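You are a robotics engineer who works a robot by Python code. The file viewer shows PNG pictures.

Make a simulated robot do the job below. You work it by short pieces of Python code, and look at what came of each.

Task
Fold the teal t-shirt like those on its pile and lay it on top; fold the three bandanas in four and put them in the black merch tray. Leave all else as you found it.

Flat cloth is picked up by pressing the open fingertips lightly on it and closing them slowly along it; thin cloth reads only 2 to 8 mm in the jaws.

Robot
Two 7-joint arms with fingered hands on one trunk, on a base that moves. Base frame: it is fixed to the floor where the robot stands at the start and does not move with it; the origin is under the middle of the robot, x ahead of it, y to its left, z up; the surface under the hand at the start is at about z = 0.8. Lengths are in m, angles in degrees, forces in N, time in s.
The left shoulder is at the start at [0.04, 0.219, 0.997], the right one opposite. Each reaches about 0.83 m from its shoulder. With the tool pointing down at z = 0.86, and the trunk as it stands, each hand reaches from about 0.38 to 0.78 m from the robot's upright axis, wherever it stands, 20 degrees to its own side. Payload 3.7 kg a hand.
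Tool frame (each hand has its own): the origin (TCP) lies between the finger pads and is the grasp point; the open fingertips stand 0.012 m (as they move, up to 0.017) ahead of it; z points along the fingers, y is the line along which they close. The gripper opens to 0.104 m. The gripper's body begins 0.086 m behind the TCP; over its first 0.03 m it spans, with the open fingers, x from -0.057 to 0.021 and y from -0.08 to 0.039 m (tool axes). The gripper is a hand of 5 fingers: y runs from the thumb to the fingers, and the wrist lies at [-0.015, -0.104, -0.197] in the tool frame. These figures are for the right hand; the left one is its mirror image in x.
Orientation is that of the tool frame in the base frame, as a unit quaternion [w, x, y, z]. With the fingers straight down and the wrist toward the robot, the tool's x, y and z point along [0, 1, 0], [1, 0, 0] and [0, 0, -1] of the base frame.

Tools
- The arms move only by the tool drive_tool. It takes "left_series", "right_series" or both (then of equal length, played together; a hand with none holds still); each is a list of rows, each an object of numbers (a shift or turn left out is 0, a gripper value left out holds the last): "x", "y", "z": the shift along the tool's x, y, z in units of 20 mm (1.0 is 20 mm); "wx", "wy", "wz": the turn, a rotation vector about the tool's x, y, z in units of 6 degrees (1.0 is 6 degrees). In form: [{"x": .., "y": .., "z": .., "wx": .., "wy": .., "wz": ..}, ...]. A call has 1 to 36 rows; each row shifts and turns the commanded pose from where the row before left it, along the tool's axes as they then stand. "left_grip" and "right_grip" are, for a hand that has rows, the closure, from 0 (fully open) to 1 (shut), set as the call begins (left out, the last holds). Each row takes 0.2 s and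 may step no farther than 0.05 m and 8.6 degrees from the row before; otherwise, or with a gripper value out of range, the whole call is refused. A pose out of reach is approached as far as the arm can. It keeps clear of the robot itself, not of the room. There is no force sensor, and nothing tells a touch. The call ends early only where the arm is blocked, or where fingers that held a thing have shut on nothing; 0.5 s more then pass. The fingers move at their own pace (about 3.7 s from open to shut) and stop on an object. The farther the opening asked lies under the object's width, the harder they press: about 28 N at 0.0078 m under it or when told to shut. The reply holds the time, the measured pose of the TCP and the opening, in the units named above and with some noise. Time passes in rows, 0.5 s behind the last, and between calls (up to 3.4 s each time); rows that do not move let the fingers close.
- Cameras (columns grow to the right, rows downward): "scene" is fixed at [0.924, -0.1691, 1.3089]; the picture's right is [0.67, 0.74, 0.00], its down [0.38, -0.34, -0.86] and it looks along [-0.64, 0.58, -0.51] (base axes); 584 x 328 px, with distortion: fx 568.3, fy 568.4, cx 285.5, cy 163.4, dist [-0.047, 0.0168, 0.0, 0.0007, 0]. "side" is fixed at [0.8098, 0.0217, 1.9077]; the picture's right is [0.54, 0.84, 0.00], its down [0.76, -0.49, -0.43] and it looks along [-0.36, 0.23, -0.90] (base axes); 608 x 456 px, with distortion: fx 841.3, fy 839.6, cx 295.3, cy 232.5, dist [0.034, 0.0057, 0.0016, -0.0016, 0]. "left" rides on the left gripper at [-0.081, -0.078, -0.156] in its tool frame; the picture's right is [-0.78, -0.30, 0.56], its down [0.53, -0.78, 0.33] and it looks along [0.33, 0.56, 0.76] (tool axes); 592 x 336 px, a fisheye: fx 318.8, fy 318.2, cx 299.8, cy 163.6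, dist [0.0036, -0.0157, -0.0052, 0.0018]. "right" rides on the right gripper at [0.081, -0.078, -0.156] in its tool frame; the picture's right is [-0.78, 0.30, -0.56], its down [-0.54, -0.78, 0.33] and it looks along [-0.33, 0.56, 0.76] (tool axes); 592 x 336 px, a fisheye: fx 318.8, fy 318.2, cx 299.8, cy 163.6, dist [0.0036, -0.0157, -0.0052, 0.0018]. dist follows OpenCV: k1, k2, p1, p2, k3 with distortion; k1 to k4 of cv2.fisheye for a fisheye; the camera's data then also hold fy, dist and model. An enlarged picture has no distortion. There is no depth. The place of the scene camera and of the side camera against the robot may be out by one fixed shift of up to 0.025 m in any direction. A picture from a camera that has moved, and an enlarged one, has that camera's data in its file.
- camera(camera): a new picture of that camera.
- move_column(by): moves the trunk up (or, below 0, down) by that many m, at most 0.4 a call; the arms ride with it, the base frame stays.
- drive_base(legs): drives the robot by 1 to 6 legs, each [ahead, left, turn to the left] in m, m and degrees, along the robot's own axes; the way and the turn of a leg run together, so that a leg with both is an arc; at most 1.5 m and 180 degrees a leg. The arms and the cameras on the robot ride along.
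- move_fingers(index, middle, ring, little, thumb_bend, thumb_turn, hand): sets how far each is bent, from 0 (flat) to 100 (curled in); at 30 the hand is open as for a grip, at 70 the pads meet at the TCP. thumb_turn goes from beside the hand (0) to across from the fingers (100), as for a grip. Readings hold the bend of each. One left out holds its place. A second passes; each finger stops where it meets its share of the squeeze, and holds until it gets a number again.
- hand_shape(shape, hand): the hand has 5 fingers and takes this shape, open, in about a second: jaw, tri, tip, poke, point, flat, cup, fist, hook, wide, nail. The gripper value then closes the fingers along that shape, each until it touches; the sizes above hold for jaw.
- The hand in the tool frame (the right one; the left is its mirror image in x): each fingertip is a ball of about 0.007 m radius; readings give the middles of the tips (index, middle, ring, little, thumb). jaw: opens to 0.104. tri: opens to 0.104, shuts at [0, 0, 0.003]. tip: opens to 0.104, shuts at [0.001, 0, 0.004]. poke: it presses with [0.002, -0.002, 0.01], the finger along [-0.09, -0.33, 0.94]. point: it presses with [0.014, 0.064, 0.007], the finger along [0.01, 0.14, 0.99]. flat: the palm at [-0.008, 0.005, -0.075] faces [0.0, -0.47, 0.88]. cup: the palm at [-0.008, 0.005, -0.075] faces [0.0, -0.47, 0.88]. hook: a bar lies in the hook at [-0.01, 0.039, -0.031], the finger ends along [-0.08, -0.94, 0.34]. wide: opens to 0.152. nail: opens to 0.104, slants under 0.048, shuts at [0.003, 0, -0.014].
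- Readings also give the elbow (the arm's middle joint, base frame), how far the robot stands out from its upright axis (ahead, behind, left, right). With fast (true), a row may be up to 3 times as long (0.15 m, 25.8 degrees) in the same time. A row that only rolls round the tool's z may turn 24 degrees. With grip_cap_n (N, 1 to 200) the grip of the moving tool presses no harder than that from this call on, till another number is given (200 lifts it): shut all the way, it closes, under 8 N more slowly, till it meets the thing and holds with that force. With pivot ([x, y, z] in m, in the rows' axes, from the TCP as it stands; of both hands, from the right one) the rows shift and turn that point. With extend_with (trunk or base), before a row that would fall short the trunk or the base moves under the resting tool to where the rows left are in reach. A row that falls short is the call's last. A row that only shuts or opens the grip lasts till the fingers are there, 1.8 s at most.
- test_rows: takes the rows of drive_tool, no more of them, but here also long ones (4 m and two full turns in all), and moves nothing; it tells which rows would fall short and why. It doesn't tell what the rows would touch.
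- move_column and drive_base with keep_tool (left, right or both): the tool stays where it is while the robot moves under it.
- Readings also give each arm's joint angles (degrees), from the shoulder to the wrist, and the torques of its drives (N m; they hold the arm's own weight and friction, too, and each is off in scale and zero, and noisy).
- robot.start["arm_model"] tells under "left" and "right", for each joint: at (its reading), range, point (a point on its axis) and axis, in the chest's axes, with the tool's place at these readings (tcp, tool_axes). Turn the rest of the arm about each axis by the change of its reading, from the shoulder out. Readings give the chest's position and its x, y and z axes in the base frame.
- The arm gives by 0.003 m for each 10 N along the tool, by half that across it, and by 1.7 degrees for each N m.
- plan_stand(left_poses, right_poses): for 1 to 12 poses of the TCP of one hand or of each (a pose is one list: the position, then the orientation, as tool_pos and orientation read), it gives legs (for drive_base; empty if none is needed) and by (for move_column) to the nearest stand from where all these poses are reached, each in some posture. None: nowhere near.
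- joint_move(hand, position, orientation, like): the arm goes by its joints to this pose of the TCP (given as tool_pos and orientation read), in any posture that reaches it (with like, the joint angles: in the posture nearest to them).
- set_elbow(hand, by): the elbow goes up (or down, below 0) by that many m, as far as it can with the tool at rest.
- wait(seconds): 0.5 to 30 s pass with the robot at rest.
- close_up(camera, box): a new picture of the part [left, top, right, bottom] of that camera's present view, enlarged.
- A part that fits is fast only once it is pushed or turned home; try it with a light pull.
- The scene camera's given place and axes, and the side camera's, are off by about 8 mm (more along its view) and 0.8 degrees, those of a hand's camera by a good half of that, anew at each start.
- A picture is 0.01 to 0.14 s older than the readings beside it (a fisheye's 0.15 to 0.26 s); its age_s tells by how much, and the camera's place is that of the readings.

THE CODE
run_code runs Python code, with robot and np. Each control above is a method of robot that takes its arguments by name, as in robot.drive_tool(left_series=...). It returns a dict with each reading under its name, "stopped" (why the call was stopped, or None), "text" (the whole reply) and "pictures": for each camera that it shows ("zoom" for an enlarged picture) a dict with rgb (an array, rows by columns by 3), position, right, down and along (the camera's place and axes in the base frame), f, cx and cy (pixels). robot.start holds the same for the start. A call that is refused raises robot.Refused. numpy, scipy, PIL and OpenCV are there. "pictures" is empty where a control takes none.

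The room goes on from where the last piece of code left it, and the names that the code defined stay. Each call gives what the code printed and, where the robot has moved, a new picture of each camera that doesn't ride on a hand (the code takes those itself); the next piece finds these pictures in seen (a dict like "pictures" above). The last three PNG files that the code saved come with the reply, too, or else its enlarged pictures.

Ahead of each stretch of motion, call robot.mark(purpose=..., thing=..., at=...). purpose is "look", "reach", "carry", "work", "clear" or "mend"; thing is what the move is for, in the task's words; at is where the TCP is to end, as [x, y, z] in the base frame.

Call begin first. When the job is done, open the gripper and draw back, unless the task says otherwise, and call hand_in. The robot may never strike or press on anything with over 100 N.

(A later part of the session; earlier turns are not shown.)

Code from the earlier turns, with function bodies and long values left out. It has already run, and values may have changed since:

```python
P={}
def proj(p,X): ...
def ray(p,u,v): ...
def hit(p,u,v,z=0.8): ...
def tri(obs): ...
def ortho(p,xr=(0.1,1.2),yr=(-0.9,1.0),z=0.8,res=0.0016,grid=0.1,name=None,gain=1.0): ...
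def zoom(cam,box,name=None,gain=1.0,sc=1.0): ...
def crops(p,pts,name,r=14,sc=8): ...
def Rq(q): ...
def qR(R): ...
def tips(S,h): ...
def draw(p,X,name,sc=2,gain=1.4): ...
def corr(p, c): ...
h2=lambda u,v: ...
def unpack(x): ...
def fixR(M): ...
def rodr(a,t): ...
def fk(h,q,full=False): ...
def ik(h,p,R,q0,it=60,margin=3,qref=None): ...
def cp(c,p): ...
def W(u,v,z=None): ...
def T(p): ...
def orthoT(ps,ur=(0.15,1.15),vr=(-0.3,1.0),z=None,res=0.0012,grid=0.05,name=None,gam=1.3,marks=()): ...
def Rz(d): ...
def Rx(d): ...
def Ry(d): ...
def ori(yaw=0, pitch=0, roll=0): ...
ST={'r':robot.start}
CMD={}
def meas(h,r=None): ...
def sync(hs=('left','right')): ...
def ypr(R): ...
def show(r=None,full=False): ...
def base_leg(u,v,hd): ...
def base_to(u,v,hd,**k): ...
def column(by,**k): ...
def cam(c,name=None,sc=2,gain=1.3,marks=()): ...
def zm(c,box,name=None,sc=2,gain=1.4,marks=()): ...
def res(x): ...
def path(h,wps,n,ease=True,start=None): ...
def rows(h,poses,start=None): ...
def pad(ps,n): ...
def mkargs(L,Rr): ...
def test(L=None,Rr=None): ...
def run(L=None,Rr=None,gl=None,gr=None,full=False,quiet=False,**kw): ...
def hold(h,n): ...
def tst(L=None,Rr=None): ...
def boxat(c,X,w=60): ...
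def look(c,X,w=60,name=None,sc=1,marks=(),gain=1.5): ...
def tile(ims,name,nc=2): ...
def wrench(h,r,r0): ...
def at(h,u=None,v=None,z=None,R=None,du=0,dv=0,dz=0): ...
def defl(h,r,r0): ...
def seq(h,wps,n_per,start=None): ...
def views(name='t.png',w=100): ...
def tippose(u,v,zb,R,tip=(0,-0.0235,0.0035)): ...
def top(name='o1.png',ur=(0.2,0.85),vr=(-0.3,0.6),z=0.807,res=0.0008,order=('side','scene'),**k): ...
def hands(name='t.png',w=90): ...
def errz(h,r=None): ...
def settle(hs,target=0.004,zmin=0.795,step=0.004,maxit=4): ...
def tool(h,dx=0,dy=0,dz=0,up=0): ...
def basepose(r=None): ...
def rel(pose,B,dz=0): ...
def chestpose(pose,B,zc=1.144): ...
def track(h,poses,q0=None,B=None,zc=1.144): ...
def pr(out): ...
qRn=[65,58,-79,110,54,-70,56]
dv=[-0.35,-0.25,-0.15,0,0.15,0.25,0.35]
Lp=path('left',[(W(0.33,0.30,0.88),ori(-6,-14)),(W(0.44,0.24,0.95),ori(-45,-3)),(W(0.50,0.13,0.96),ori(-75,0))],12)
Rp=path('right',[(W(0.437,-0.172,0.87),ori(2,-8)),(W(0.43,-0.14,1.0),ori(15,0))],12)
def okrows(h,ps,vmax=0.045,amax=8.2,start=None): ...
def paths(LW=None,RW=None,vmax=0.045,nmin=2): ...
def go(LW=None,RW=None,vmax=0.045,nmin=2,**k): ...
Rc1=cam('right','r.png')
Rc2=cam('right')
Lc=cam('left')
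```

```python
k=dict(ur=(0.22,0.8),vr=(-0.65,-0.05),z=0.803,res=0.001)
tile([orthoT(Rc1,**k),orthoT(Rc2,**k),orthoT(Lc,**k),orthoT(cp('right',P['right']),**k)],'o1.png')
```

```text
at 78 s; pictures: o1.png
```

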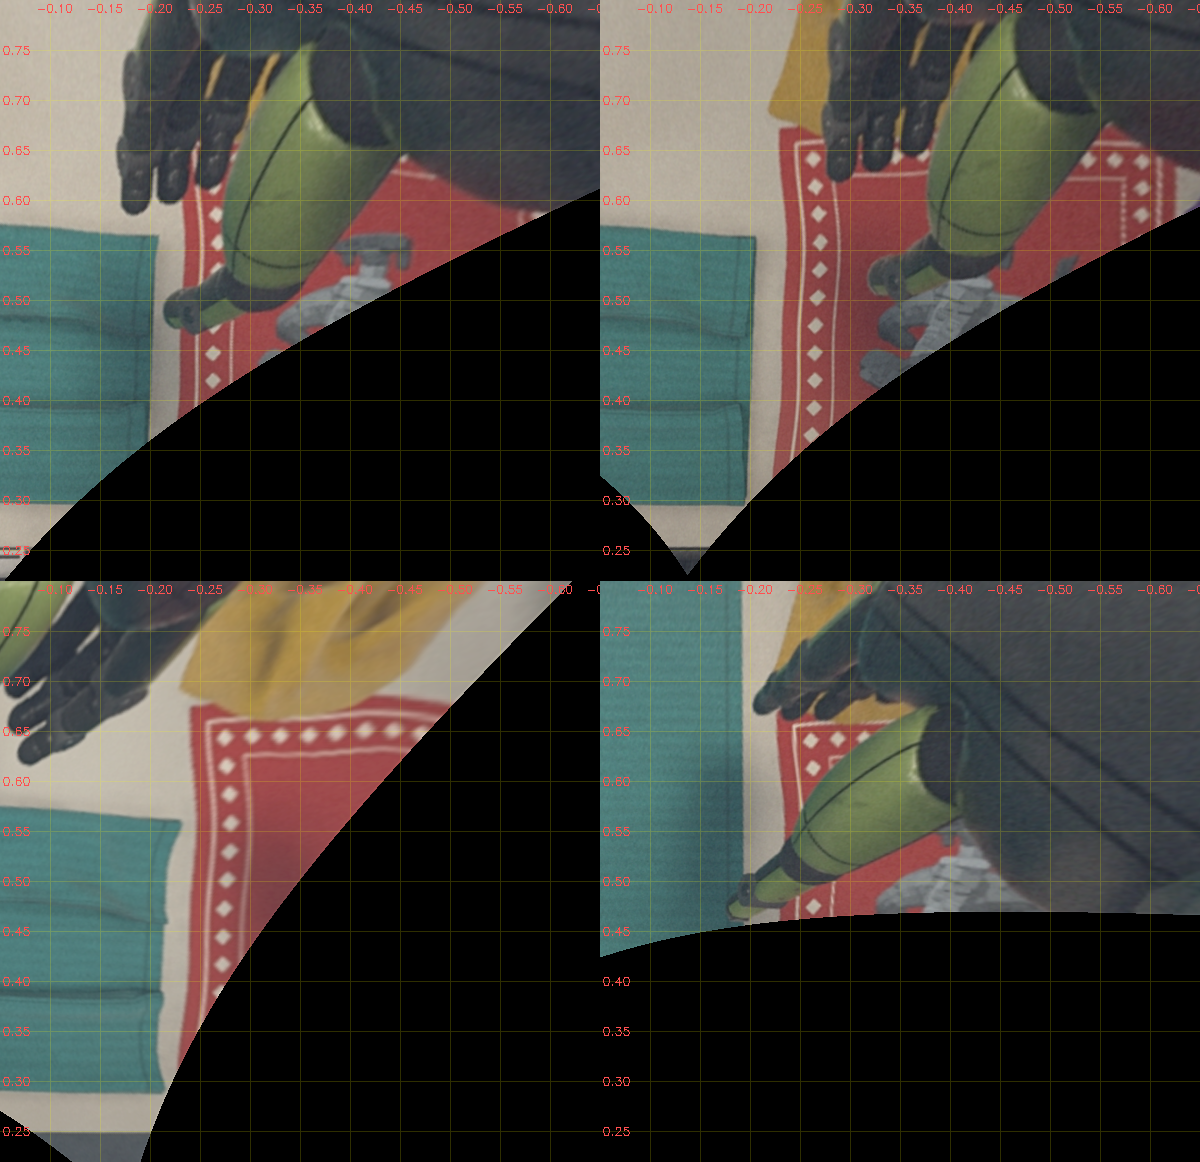

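```python
def curB():
    b=ST['r']['robot x, y, heading']; t=T([b[0],b[1],0]); return (t[0],t[1],b[2]-11)
def zc(): return ST['r']['chest position'][2]
tgt=(W(0.33,-0.18,0.95),ori(85))
o=track('right',[tgt],q0=qRn,B=curB(),zc=zc()); qT=o[0][0]; print(np.round(qT),o[0][1:])
qa=np.array(ST['r']['right_joint angles']); t,Rb=basepose()
for s in np.linspace(0,1,9):
    p,R,J,pp=fk('right',qa+(qT-qa)*s,True); f=lambda x:T(t+Rb@x+[0,0,zc()])
    print(round(s,2),f(p),'cam',f(p+R@[0.081,-0.078,-0.156]),'wrist',f(pp[5]))
```

```text
[ 72.  65. -69. 129. 102. -64. -25.] (np.float64(1.7224019483260396e-05), np.float64(0.0017945249035269735), np.float64(15.18090748400786), np.int64(4))
0.0 [ 0.4586 -0.2475  1.0015] cam [ 0.3614 -0.1897  1.1571] wrist [ 0.3604 -0.2894  1.1981]
0.12 [ 0.3948 -0.1385  1.0297] cam [ 0.3573 -0.1832  1.213 ] wrist [ 0.3579 -0.2889  1.1913]
0.25 [ 0.3583 -0.0753  1.1163] cam [ 0.3872 -0.2096  1.2509] wrist [ 0.3552 -0.2883  1.1846]
0.38 [ 0.3798 -0.0677  1.2076] cam [ 0.4324 -0.2499  1.2395] wrist [ 0.3523 -0.2878  1.1781]
0.5 [ 0.4474 -0.0999  1.2445] cam [ 0.4566 -0.2804  1.1789] wrist [ 0.3493 -0.2873  1.1716]
0.62 [ 0.513  -0.1418  1.2002] cam [ 0.4339 -0.2876  1.1028] wrist [ 0.3461 -0.2868  1.1653]
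0.75 [ 0.5235 -0.1694  1.0978] cam [ 0.3689 -0.2756  1.0551] wrist [ 0.3428 -0.2863  1.1592]
0.88 [ 0.4554 -0.1774  0.9956] cam [ 0.2934 -0.259   1.0594] wrist [ 0.3394 -0.2858  1.1532]
1.0 [ 0.33 -0.18  0.95] cam [ 0.2425 -0.2506  1.106 ] wrist [ 0.3359 -0.2854  1.1473]
at 78 s; pictures: none, as the robot has not moved
```

```python
def jm(h,pose,like=None):
    k=dict(hand=h,position=[float(x) for x in pose[0]],orientation=[float(x) for x in qR(pose[1])])
    if like is not None: k['like']=[float(x) for x in like]
    r=robot.joint_move(**k); ST['r']=r; CMD[h]=pose; show(full=True); return r
try:
    r=jm('right',tgt,qT)
except robot.Refused as e: print('refused',e)
```

```text
t 83.3 stop None base uv [-0.0025 -0.0312] hd 0.2 chest z 1.1466
  left [0.5331 0.0258 0.9597] [-74.8  -0.1  -0.1] w 0.04 tipz [0.9488 0.9484 0.9519 0.9652 0.9499] err [-0.2  0.7 -0.1]
    q [62.4, 20.3, -41.0, 83.0, 74.0, -88.5, -28.6] tau [15.92, 0.0, 4.96, 2.47, 0.29, 0.63, -0.08] bend [55.0, 55.0, 55.0, 55.0, 54.0, 100.0] elb [0.3126 0.2874 1.0209]
  right [ 0.3306 -0.1806  0.9503] [85.2  0.   0.2] w 0.0409 tipz [0.9391 0.9393 0.9434 0.9551 0.9413] err [ 0.6 -0.6  0.3]
    q [70.7, 66.0, -67.5, 129.3, 102.4, -64.8, -25.7] tau [12.0, 1.6, 5.77, -0.17, 0.22, 0.84, -0.13] bend [55.0, 55.0, 55.0, 55.0, 53.0, 100.0] elb [ 0.1801 -0.5311  1.1061]
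at 83 s; pictures: scene, side
```

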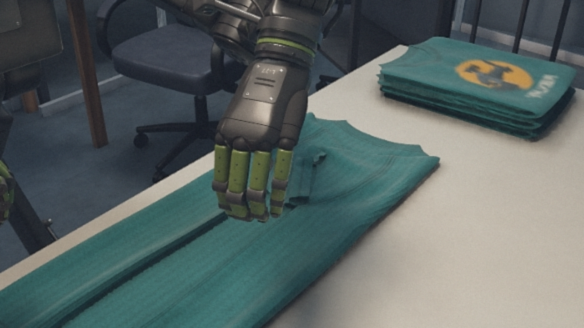

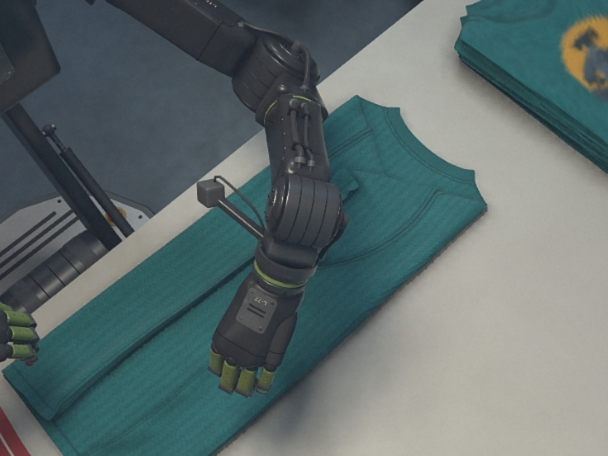

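```python
r=go([(W(0.532,-0.14,0.89),ori(-90)),(W(0.532,-0.168,0.84),ori(-90))],[(W(0.321,-0.16,0.88),ori(90)),(W(0.32,-0.157,0.836),ori(90))],vmax=0.035,full=True); rfree=r
hands(w=110)
```

```text
t 85.6 stop None base uv [-0.0024 -0.0312] hd 0.2 chest z 1.146
  left [ 0.5323 -0.1673  0.8396] [-89.9   0.1  -0. ] w 0.04 tipz [0.8289 0.8284 0.8319 0.8452 0.8296] err [ 0.3  0.7 -0.4]
    q [68.0, -5.4, -66.2, 47.1, 83.5, -65.9, -48.3] tau [16.28, -2.2, 4.66, 3.01, 0.37, 0.56, -0.02] bend [55.0, 55.0, 55.0, 55.0, 54.0, 100.0] elb [0.3323 0.1421 1.0371]
  right [ 0.3199 -0.1575  0.8366] [90.1  0.1  0.2] w 0.0409 tipz [0.8255 0.8256 0.8298 0.8415 0.8275] err [-0.1 -0.5  0.6]
    q [57.4, 60.4, -76.1, 125.7, 87.6, -54.6, -32.5] tau [11.27, 2.88, 4.53, 0.6, 0.0, 1.07, -0.07] bend [55.0, 55.0, 55.0, 55.0, 53.0, 100.0] elb [ 0.1893 -0.5146  1.0571]
at 86 s; pictures: scene, side, t.png
```

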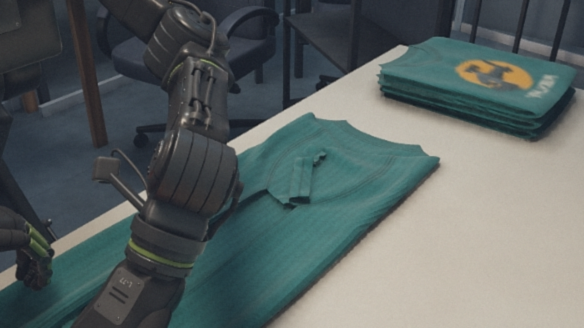

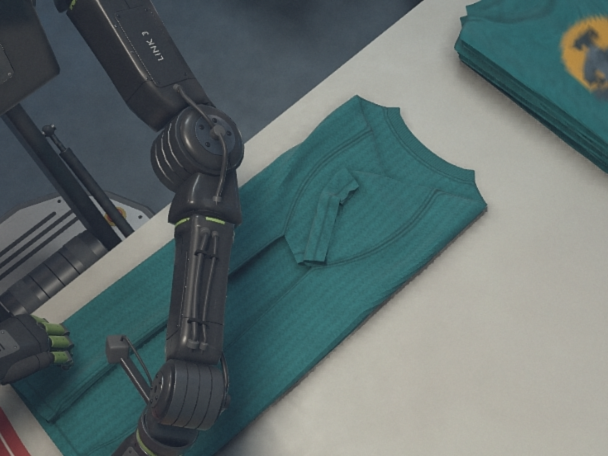

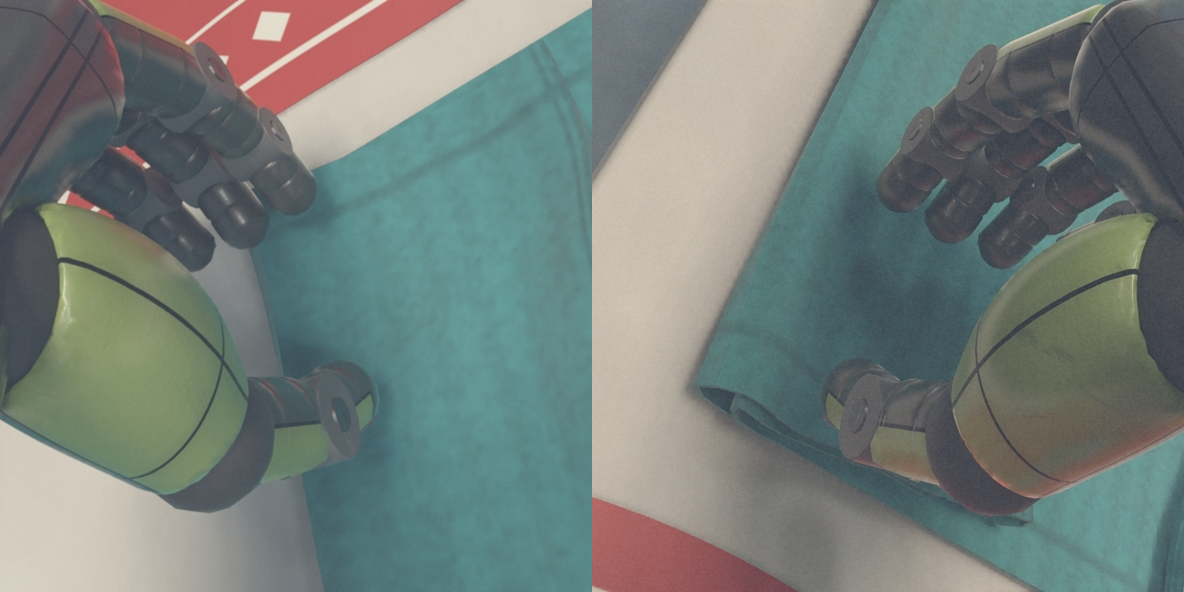

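```python
r=run(path('left',[at('left',z=0.818)],4),path('right',[at('right',z=0.813)],4))
settle(['left','right'],target=0.0045); r=ST['r']; print(wrench('left',r,rfree),wrench('right',r,rfree),CMD['left'][0][2],CMD['right'][0][2]); hands(w=110)
```

```text
t 86.9 stop None base uv [-0.0025 -0.0312] hd 0.2 chest z 1.1461
  left [ 0.5321 -0.1681  0.8206] [-89.9   0.4   0.1] w 0.0403 tipz [0.81   0.8096 0.8131 0.8264 0.8101] err [ 0.1 -0.1  2.6]
  right [ 0.32   -0.1569  0.8152] [90.   0.1  0.1] w 0.0407 tipz [0.8041 0.8052 0.8084 0.8202 0.805 ] err [0.  0.1 2.2]
t 87.7 stop None base uv [-0.0025 -0.0312] hd 0.2 chest z 1.1461
  left [ 0.5325 -0.1681  0.821 ] [-89.8   0.5   0.1] w 0.0361 tipz [0.8104 0.81   0.8136 0.8269 0.81  ] err [ 0.5 -0.1  4.9]
  right [ 0.32   -0.1564  0.8154] [90.   0.1  0.1] w 0.037 tipz [0.8047 0.8046 0.8086 0.8204 0.8052] err [0.  0.6 4.7]
[-0.   0.1  8. ] [1.2 1.1 4.4] 0.8161000000000003 0.8107000000000003
at 88 s; pictures: scene, side, t.png
```

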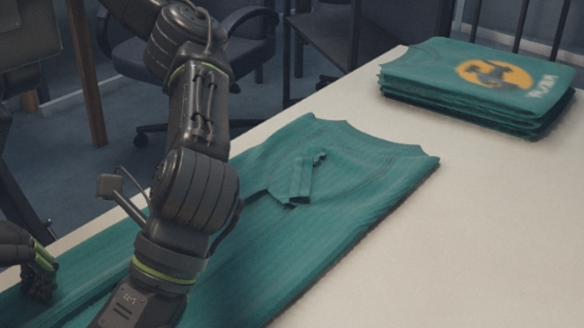

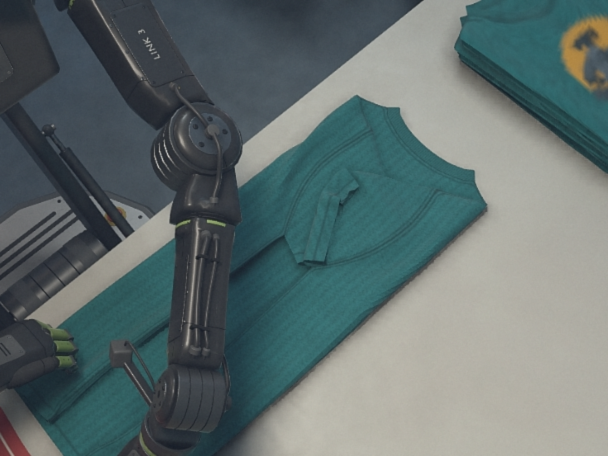

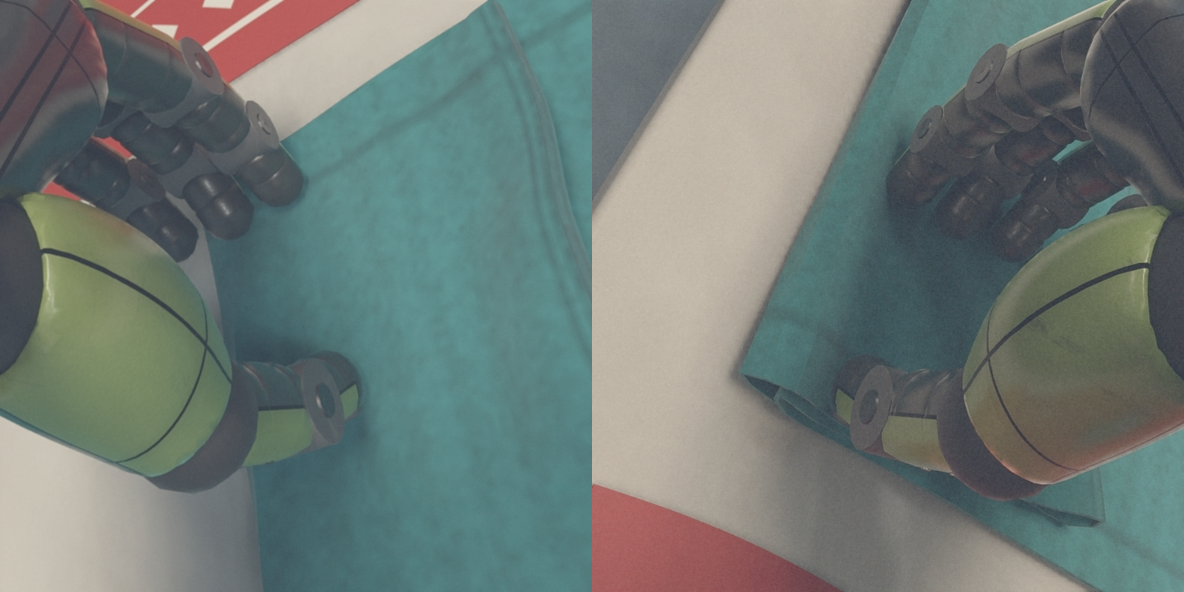

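```python
robot.mark(purpose='work',thing='teal t-shirt',at=list(W(0.32,0.40,0.84)))
r=run(pad(seq('left',[at('left',dv=0.017,dz=0.001)],6),9),pad(seq('right',[at('right',dv=0.019)],6),9),gl=1,gr=1)
r=run(seq('left',[at('left',dv=0.022,z=0.86)],4),seq('right',[at('right',dv=0.022,z=0.855)],4))
print(r['left_fingertips'],r['right_fingertips'])
tile([look('left',CMD['left'][0],130)[1],look('right',CMD['right'][0],130)[1],look('side',CMD['right'][0],70)[1],look('scene',CMD['right'][0],80)[1]],'t.png')
```

```text
t 90.4 stop None base uv [-0.0025 -0.0311] hd 0.2 chest z 1.146
  left [ 0.532  -0.1516  0.8213] [-89.9   0.3  -0.1] w 0.0 tipz [0.8098 0.8106 0.814  0.8271 0.8109] err [ 0.  -0.6  4.2]
  right [ 0.3207 -0.1378  0.8148] [90.   0.1 -0. ] w 0.0 tipz [0.8044 0.804  0.8076 0.82   0.8044] err [0.7 0.2 4.1]
t 91.8 stop None base uv [-0.0024 -0.0312] hd 0.2 chest z 1.1458
  left [ 0.5317 -0.1281  0.8604] [-89.9   0.1  -0.1] w 0.0 tipz [0.849  0.8498 0.8531 0.8648 0.8504] err [-0.3  0.9  0.4]
  right [ 0.3196 -0.116   0.8553] [90.1  0.1  0.3] w 0.0 tipz [0.8445 0.8436 0.8469 0.8603 0.8455] err [-0.4 -0.   0.3]
[[-0.0051, 0.0037, 0.0044], [0.0118, 0.0044, 0.0036], [0.0275, -0.0002, 0.0002], [0.0421, 0.0008, -0.0115], [0.0, -0.0105, 0.003]] [[0.0061, 0.001, 0.0038], [-0.0101, 0.0041, 0.0047], [-0.028, 0.0005, 0.0012], [-0.0428, 0.0008, -0.0122], [-0.0013, -0.0137, 0.0028]]
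at 92 s; pictures: scene, side, t.png
```

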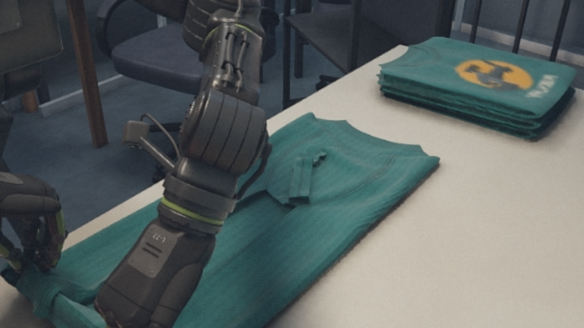

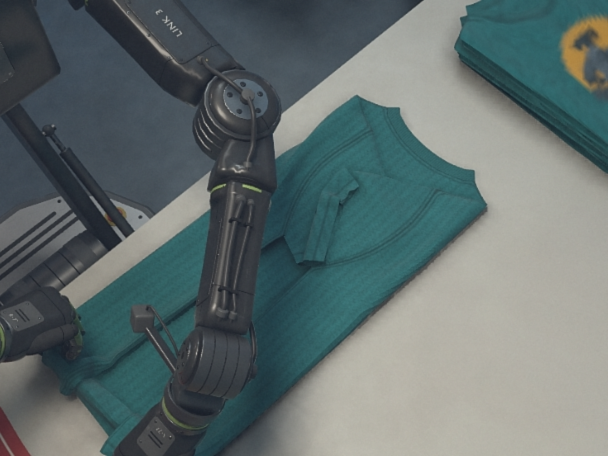

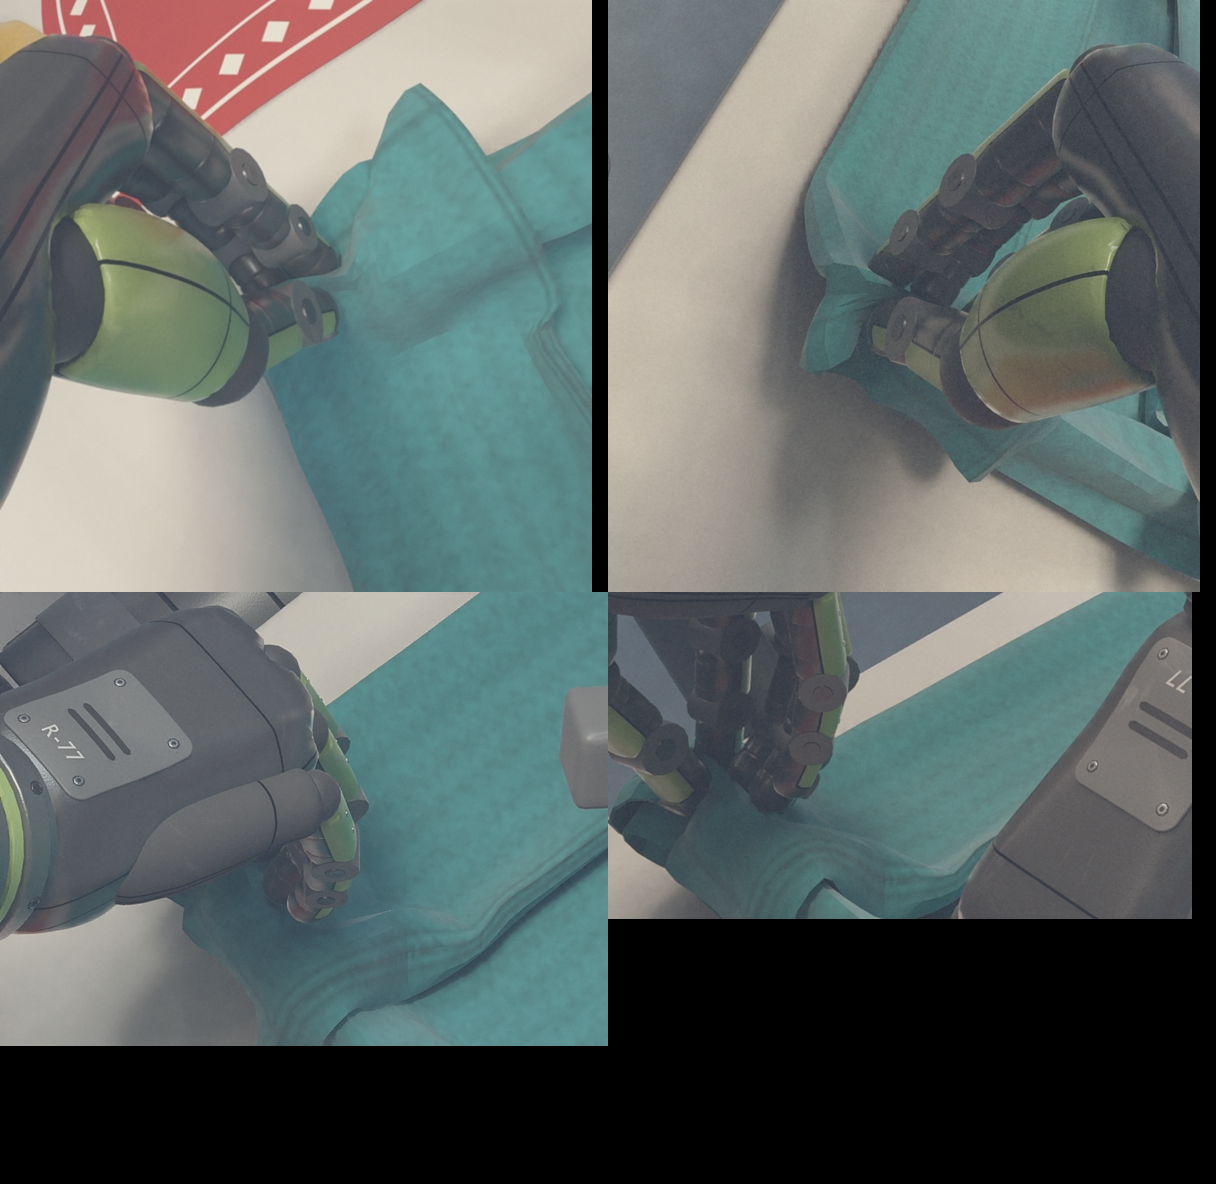

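```python
r=go([(W(0.533,-0.06,0.935),ori(-90,3)),(W(0.535,0.005,1.005),ori(-90,6))],[(W(0.321,-0.05,0.93),ori(90,-3)),(W(0.323,0.015,1.0),ori(90,-6))],vmax=0.03)
r=robot.drive_base(legs=[[0,0.25,0]]); ST['r']=r; sync(); show()
top(ur=(0.2,0.7),vr=(-0.2,0.7));
```

```text
t 95.3 stop None base uv [-0.0024 -0.0312] hd 0.2 chest z 1.1455
  left [0.5348 0.0043 1.0049] [-89.9   5.8   0. ] w 0.0 tipz [0.9939 0.9948 0.9977 1.0094 0.9939] err [-0.2 -0.7 -0.1]
  right [0.3231 0.0154 0.9998] [90.1 -5.9 -0.2] w 0.0 tipz [0.9889 0.9877 0.9917 1.005  0.9914] err [ 0.1  0.4 -0.2]
t 97.9 stop None base uv [-0.0018  0.2175] hd 0.6 chest z 1.1455
  left [0.533  0.258  1.0048] [-89.6   6.2  -0. ] w 0.0 tipz [0.9938 0.9947 0.9976 1.0093 0.9937] err [0. 0. 0.]
  right [0.3213 0.2672 0.9997] [90.4 -6.  -0.2] w 0.0 tipz [0.9888 0.9876 0.9916 1.0049 0.9914] err [0. 0. 0.]
at 98 s; pictures: scene, side, o1.png
```

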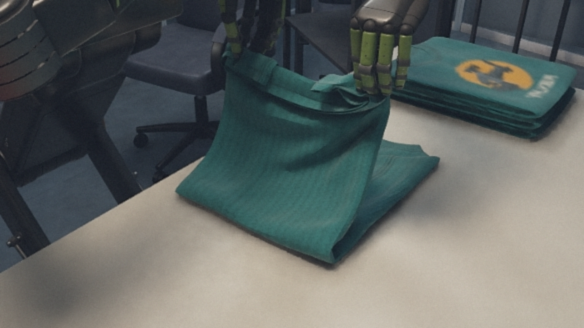

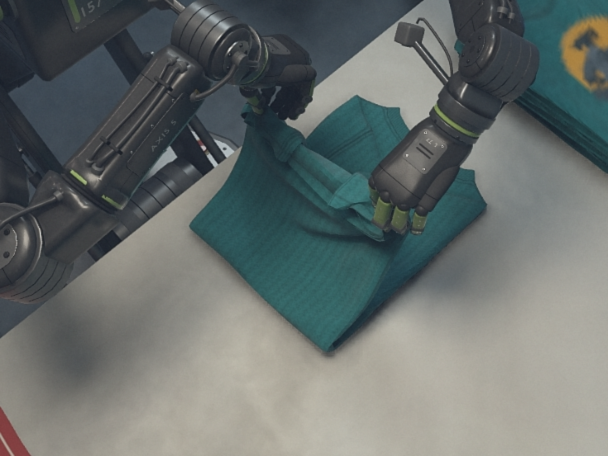

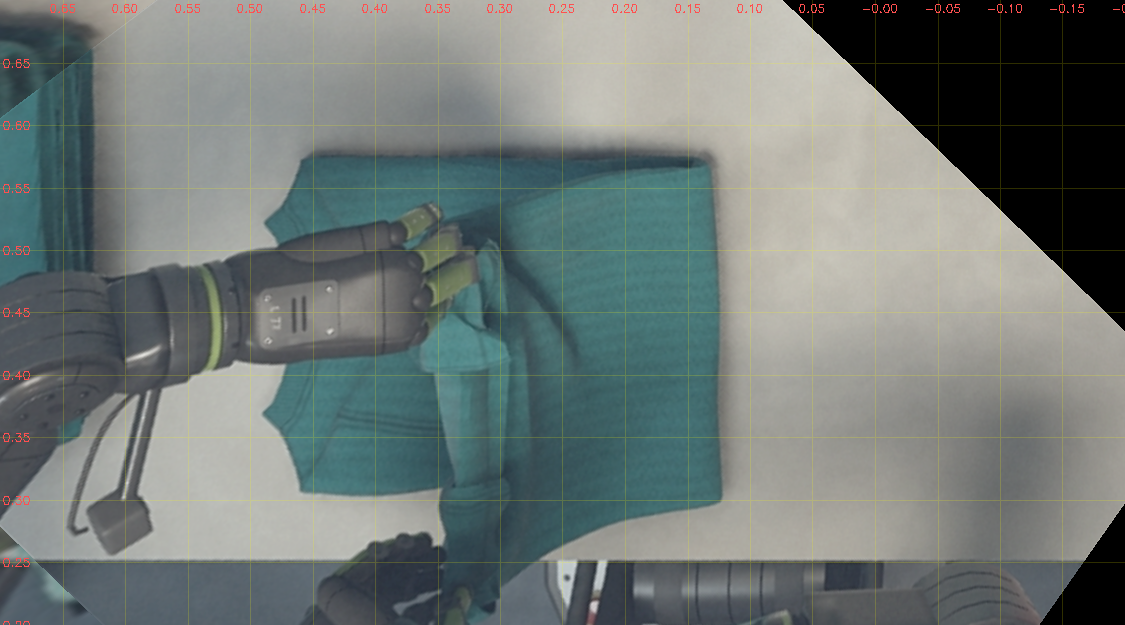

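```python
r=go([(W(0.542,0.33,0.945),ori(-90,13)),(W(0.547,0.378,0.885),ori(-90,19)),(W(0.548,0.393,0.852),ori(-90,22))],[(W(0.327,0.335,0.94),ori(90,-13)),(W(0.331,0.379,0.88),ori(90,-19)),(W(0.332,0.393,0.847),ori(90,-22))],vmax=0.03,full=True)
top(ur=(0.2,0.7),vr=(0,0.7),z=0.82,res=0.0007);
X=W(0.44,0.39,0.83)
tile([look('scene',X,130)[1],look('side',X,120)[1],draw(cam('left'),[],None,1),draw(cam('right'),[],None,1)],'t.png')
```

```text
t 100.2 stop None base uv [-0.0018  0.2176] hd 0.6 chest z 1.1453
  left [0.5482 0.3929 0.8523] [-89.9  21.8  -0.2] w 0.0 tipz [0.8426 0.8436 0.845  0.8562 0.8386] err [ 0.2 -0.1  0.3]
    q [61.3, 35.9, -60.2, 55.3, 123.2, -76.4, -85.9] tau [15.33, 3.06, 4.95, 1.94, 0.8, 0.19, -0.03] bend [68.0, 71.0, 72.0, 72.0, 70.0, 100.0] elb [0.2727 0.6122 1.0259]
  right [0.3319 0.3924 0.8475] [ 90.1 -21.9   0. ] w 0.0 tipz [0.8366 0.8362 0.8392 0.8515 0.843 ] err [-0.1 -0.6  0.5]
    q [75.9, -9.2, -89.6, 83.3, 75.0, -75.8, 2.8] tau [15.67, -2.13, 6.03, -0.28, -0.22, 0.58, -0.14] bend [71.0, 71.0, 71.0, 72.0, 66.0, 100.0] elb [0.3392 0.0739 1.0711]
at 102 s; pictures: scene, side, o1.png, t.png
```

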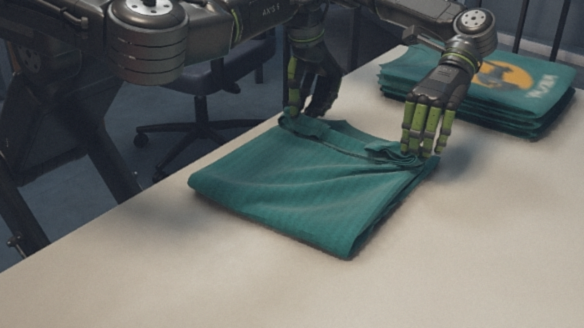

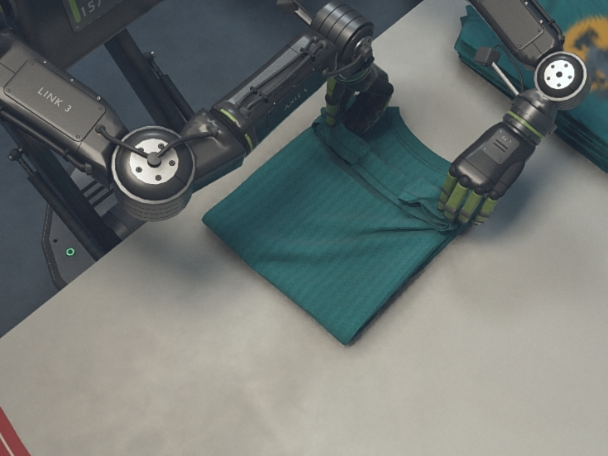

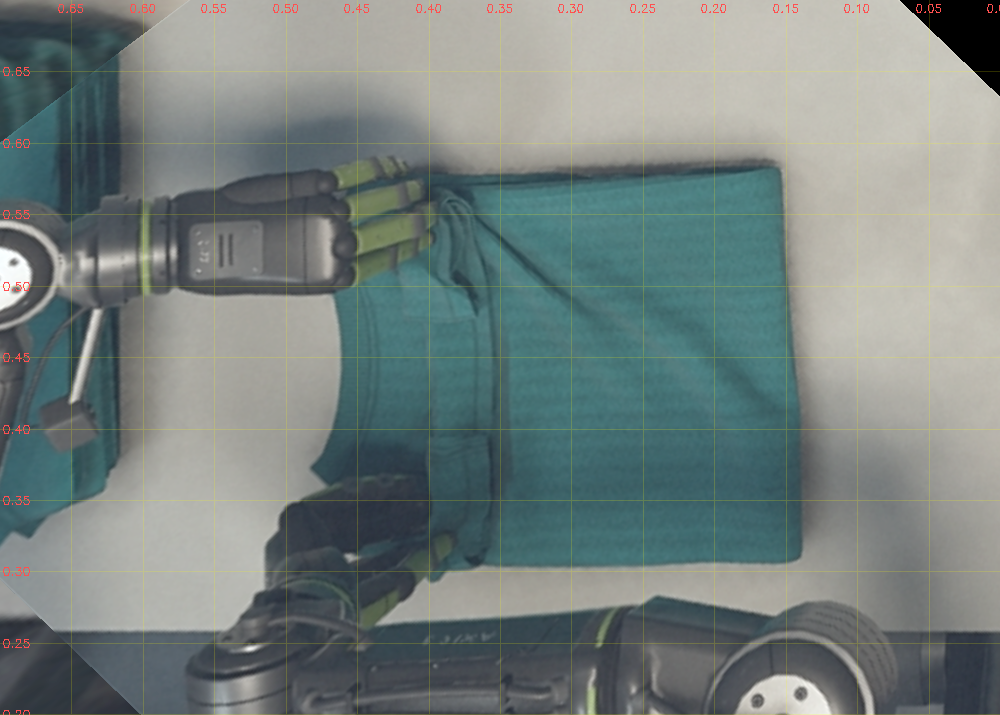

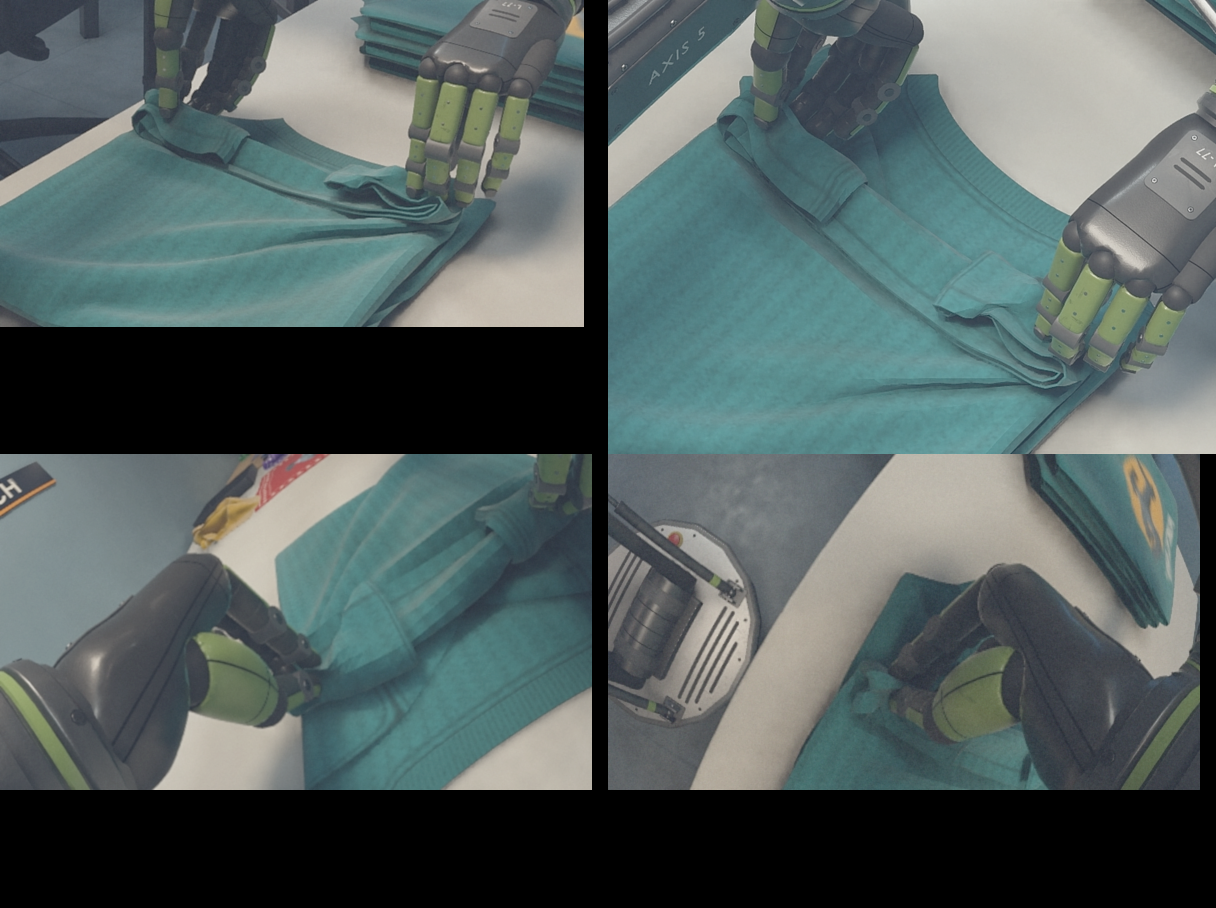

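```python
r=run(seq('left',[at('left',dv=-0.016,z=0.846,R=ori(-90,12))],3),seq('right',[at('right',dv=-0.003,z=0.838,R=ori(90,-12))],3),quiet=True)
robot.mark(purpose='clear',thing='teal t-shirt',at=list(W(0.548,0.48,0.86)))
def ftip(w): return (0.002,w/2+0.007,0.004)
def ttip(w): return (0,-w/2-0.007,0.003)
Lp=seq('left',[tippose(0.549,0.374,0.831,ori(-90,0),ftip(0.02)),tippose(0.549,0.378,0.827,ori(-90,-10),ftip(0.04)),tippose(0.549,0.405,0.826,ori(-90,-14),ftip(0.04))],[4,4,4])
Rp=seq('right',[tippose(0.332,0.379,0.825,ori(90,0),ttip(0.02)),tippose(0.332,0.382,0.821,ori(90,10),ttip(0.04)),tippose(0.332,0.409,0.820,ori(90,14),ttip(0.04))],[4,4,4])
t=tst(Lp,Rp)
if 'short' not in t['text']:
    r=run(Lp,Rp,gl=0.62,gr=0.62)
def v2(X=W(0.44,0.41,0.83),w=110):
    tile([look('scene',X,w)[1],look('side',X,w)[1],look('left',CMD['left'][0],150)[1],look('right',CMD['right'][0],150)[1]],'t.png')
v2(); top(ur=(0.2,0.7),vr=(0,0.7),z=0.82,res=0.0007);
```

```text
['every row is in reach']
t 107.0 stop None base uv [-0.0018  0.2176] hd 0.6 chest z 1.1455
  left [0.5467 0.4299 0.8439] [-90.1 -14.1   0.1] w 0.0393 tipz [0.8262 0.8265 0.8307 0.8417 0.8408] err [-0.3 -0.3  0.5]
  right [0.3315 0.434  0.8372] [90.  14.  -0.1] w 0.0389 tipz [0.8322 0.8322 0.8366 0.8493 0.8205] err [-0.5 -0.5  0.8]
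at 107 s; pictures: scene, side, t.png, o1.png
```

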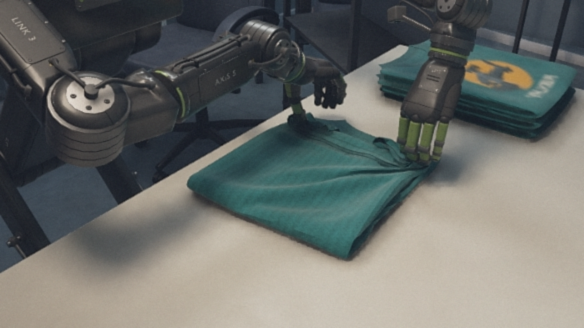

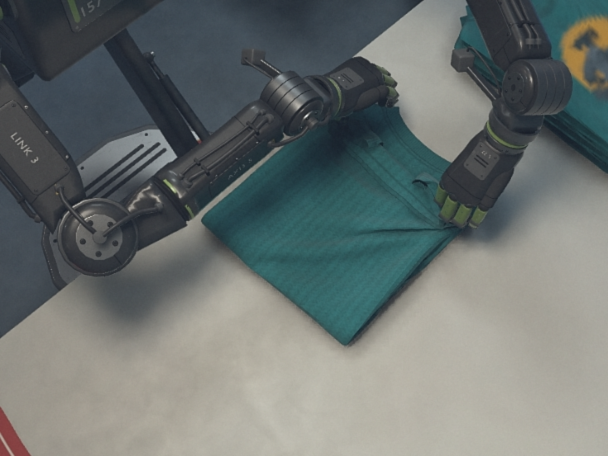

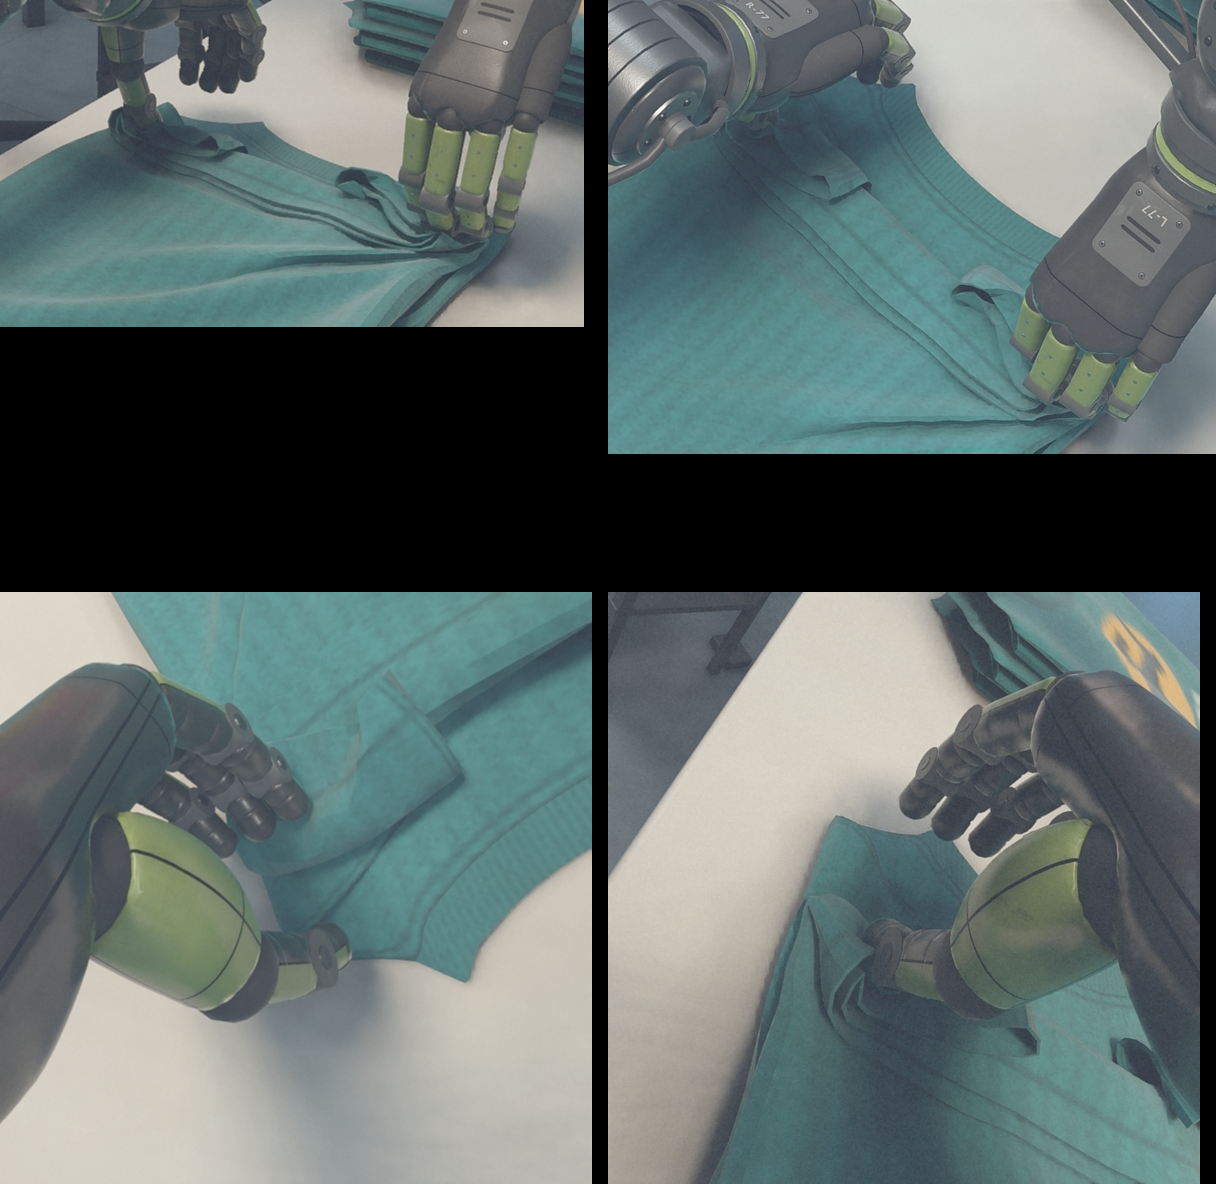

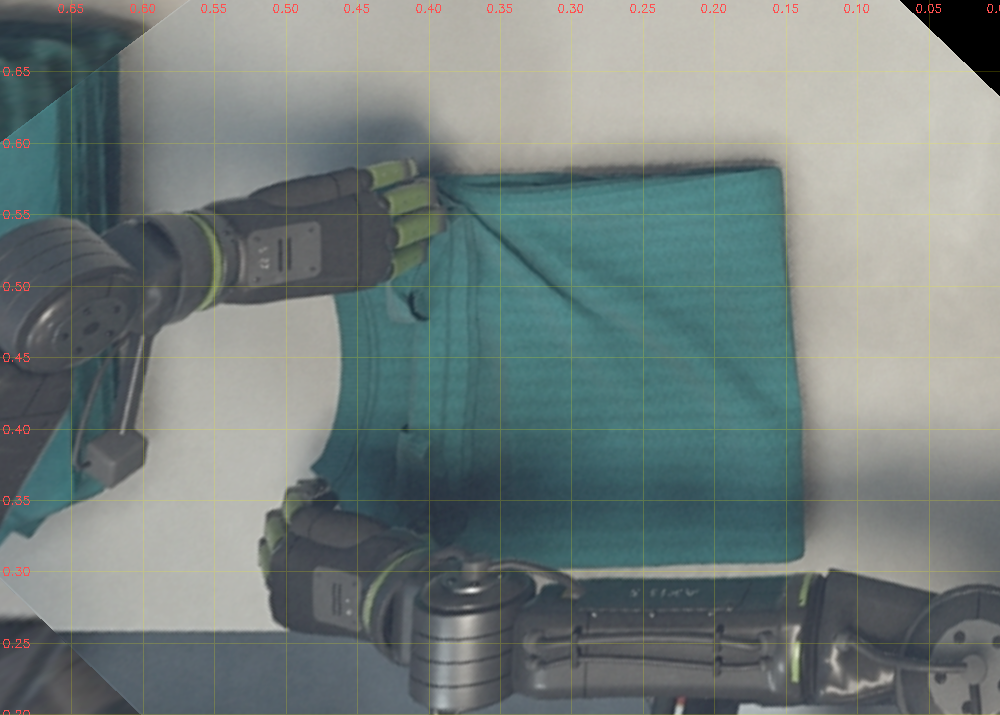

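```python
Lp=seq('left',[tippose(0.549,0.440,0.8235,ori(-90,-14),ftip(0.04))],[5])
Rp=seq('right',[tippose(0.332,0.444,0.8175,ori(90,14),ttip(0.04))],[5])
t=tst(Lp,Rp)
if 'short' not in t['text']:
    r=run(Lp,Rp)
v2(); top(ur=(0.2,0.7),vr=(0,0.7),z=0.82,res=0.0007);
```

```text
['every row is in reach']
t 108.8 stop None base uv [-0.0018  0.2176] hd 0.6 chest z 1.146
  left [0.5472 0.4651 0.8411] [-90.1 -14.   -0.1] w 0.0393 tipz [0.8235 0.8237 0.8279 0.8388 0.8379] err [ 0.2 -0.1  0.2]
  right [0.3321 0.4692 0.8344] [90.  14.  -0.1] w 0.0391 tipz [0.8294 0.8294 0.8338 0.8465 0.8179] err [ 0.1 -0.2  0.5]
at 110 s; pictures: scene, side, t.png, o1.png
```

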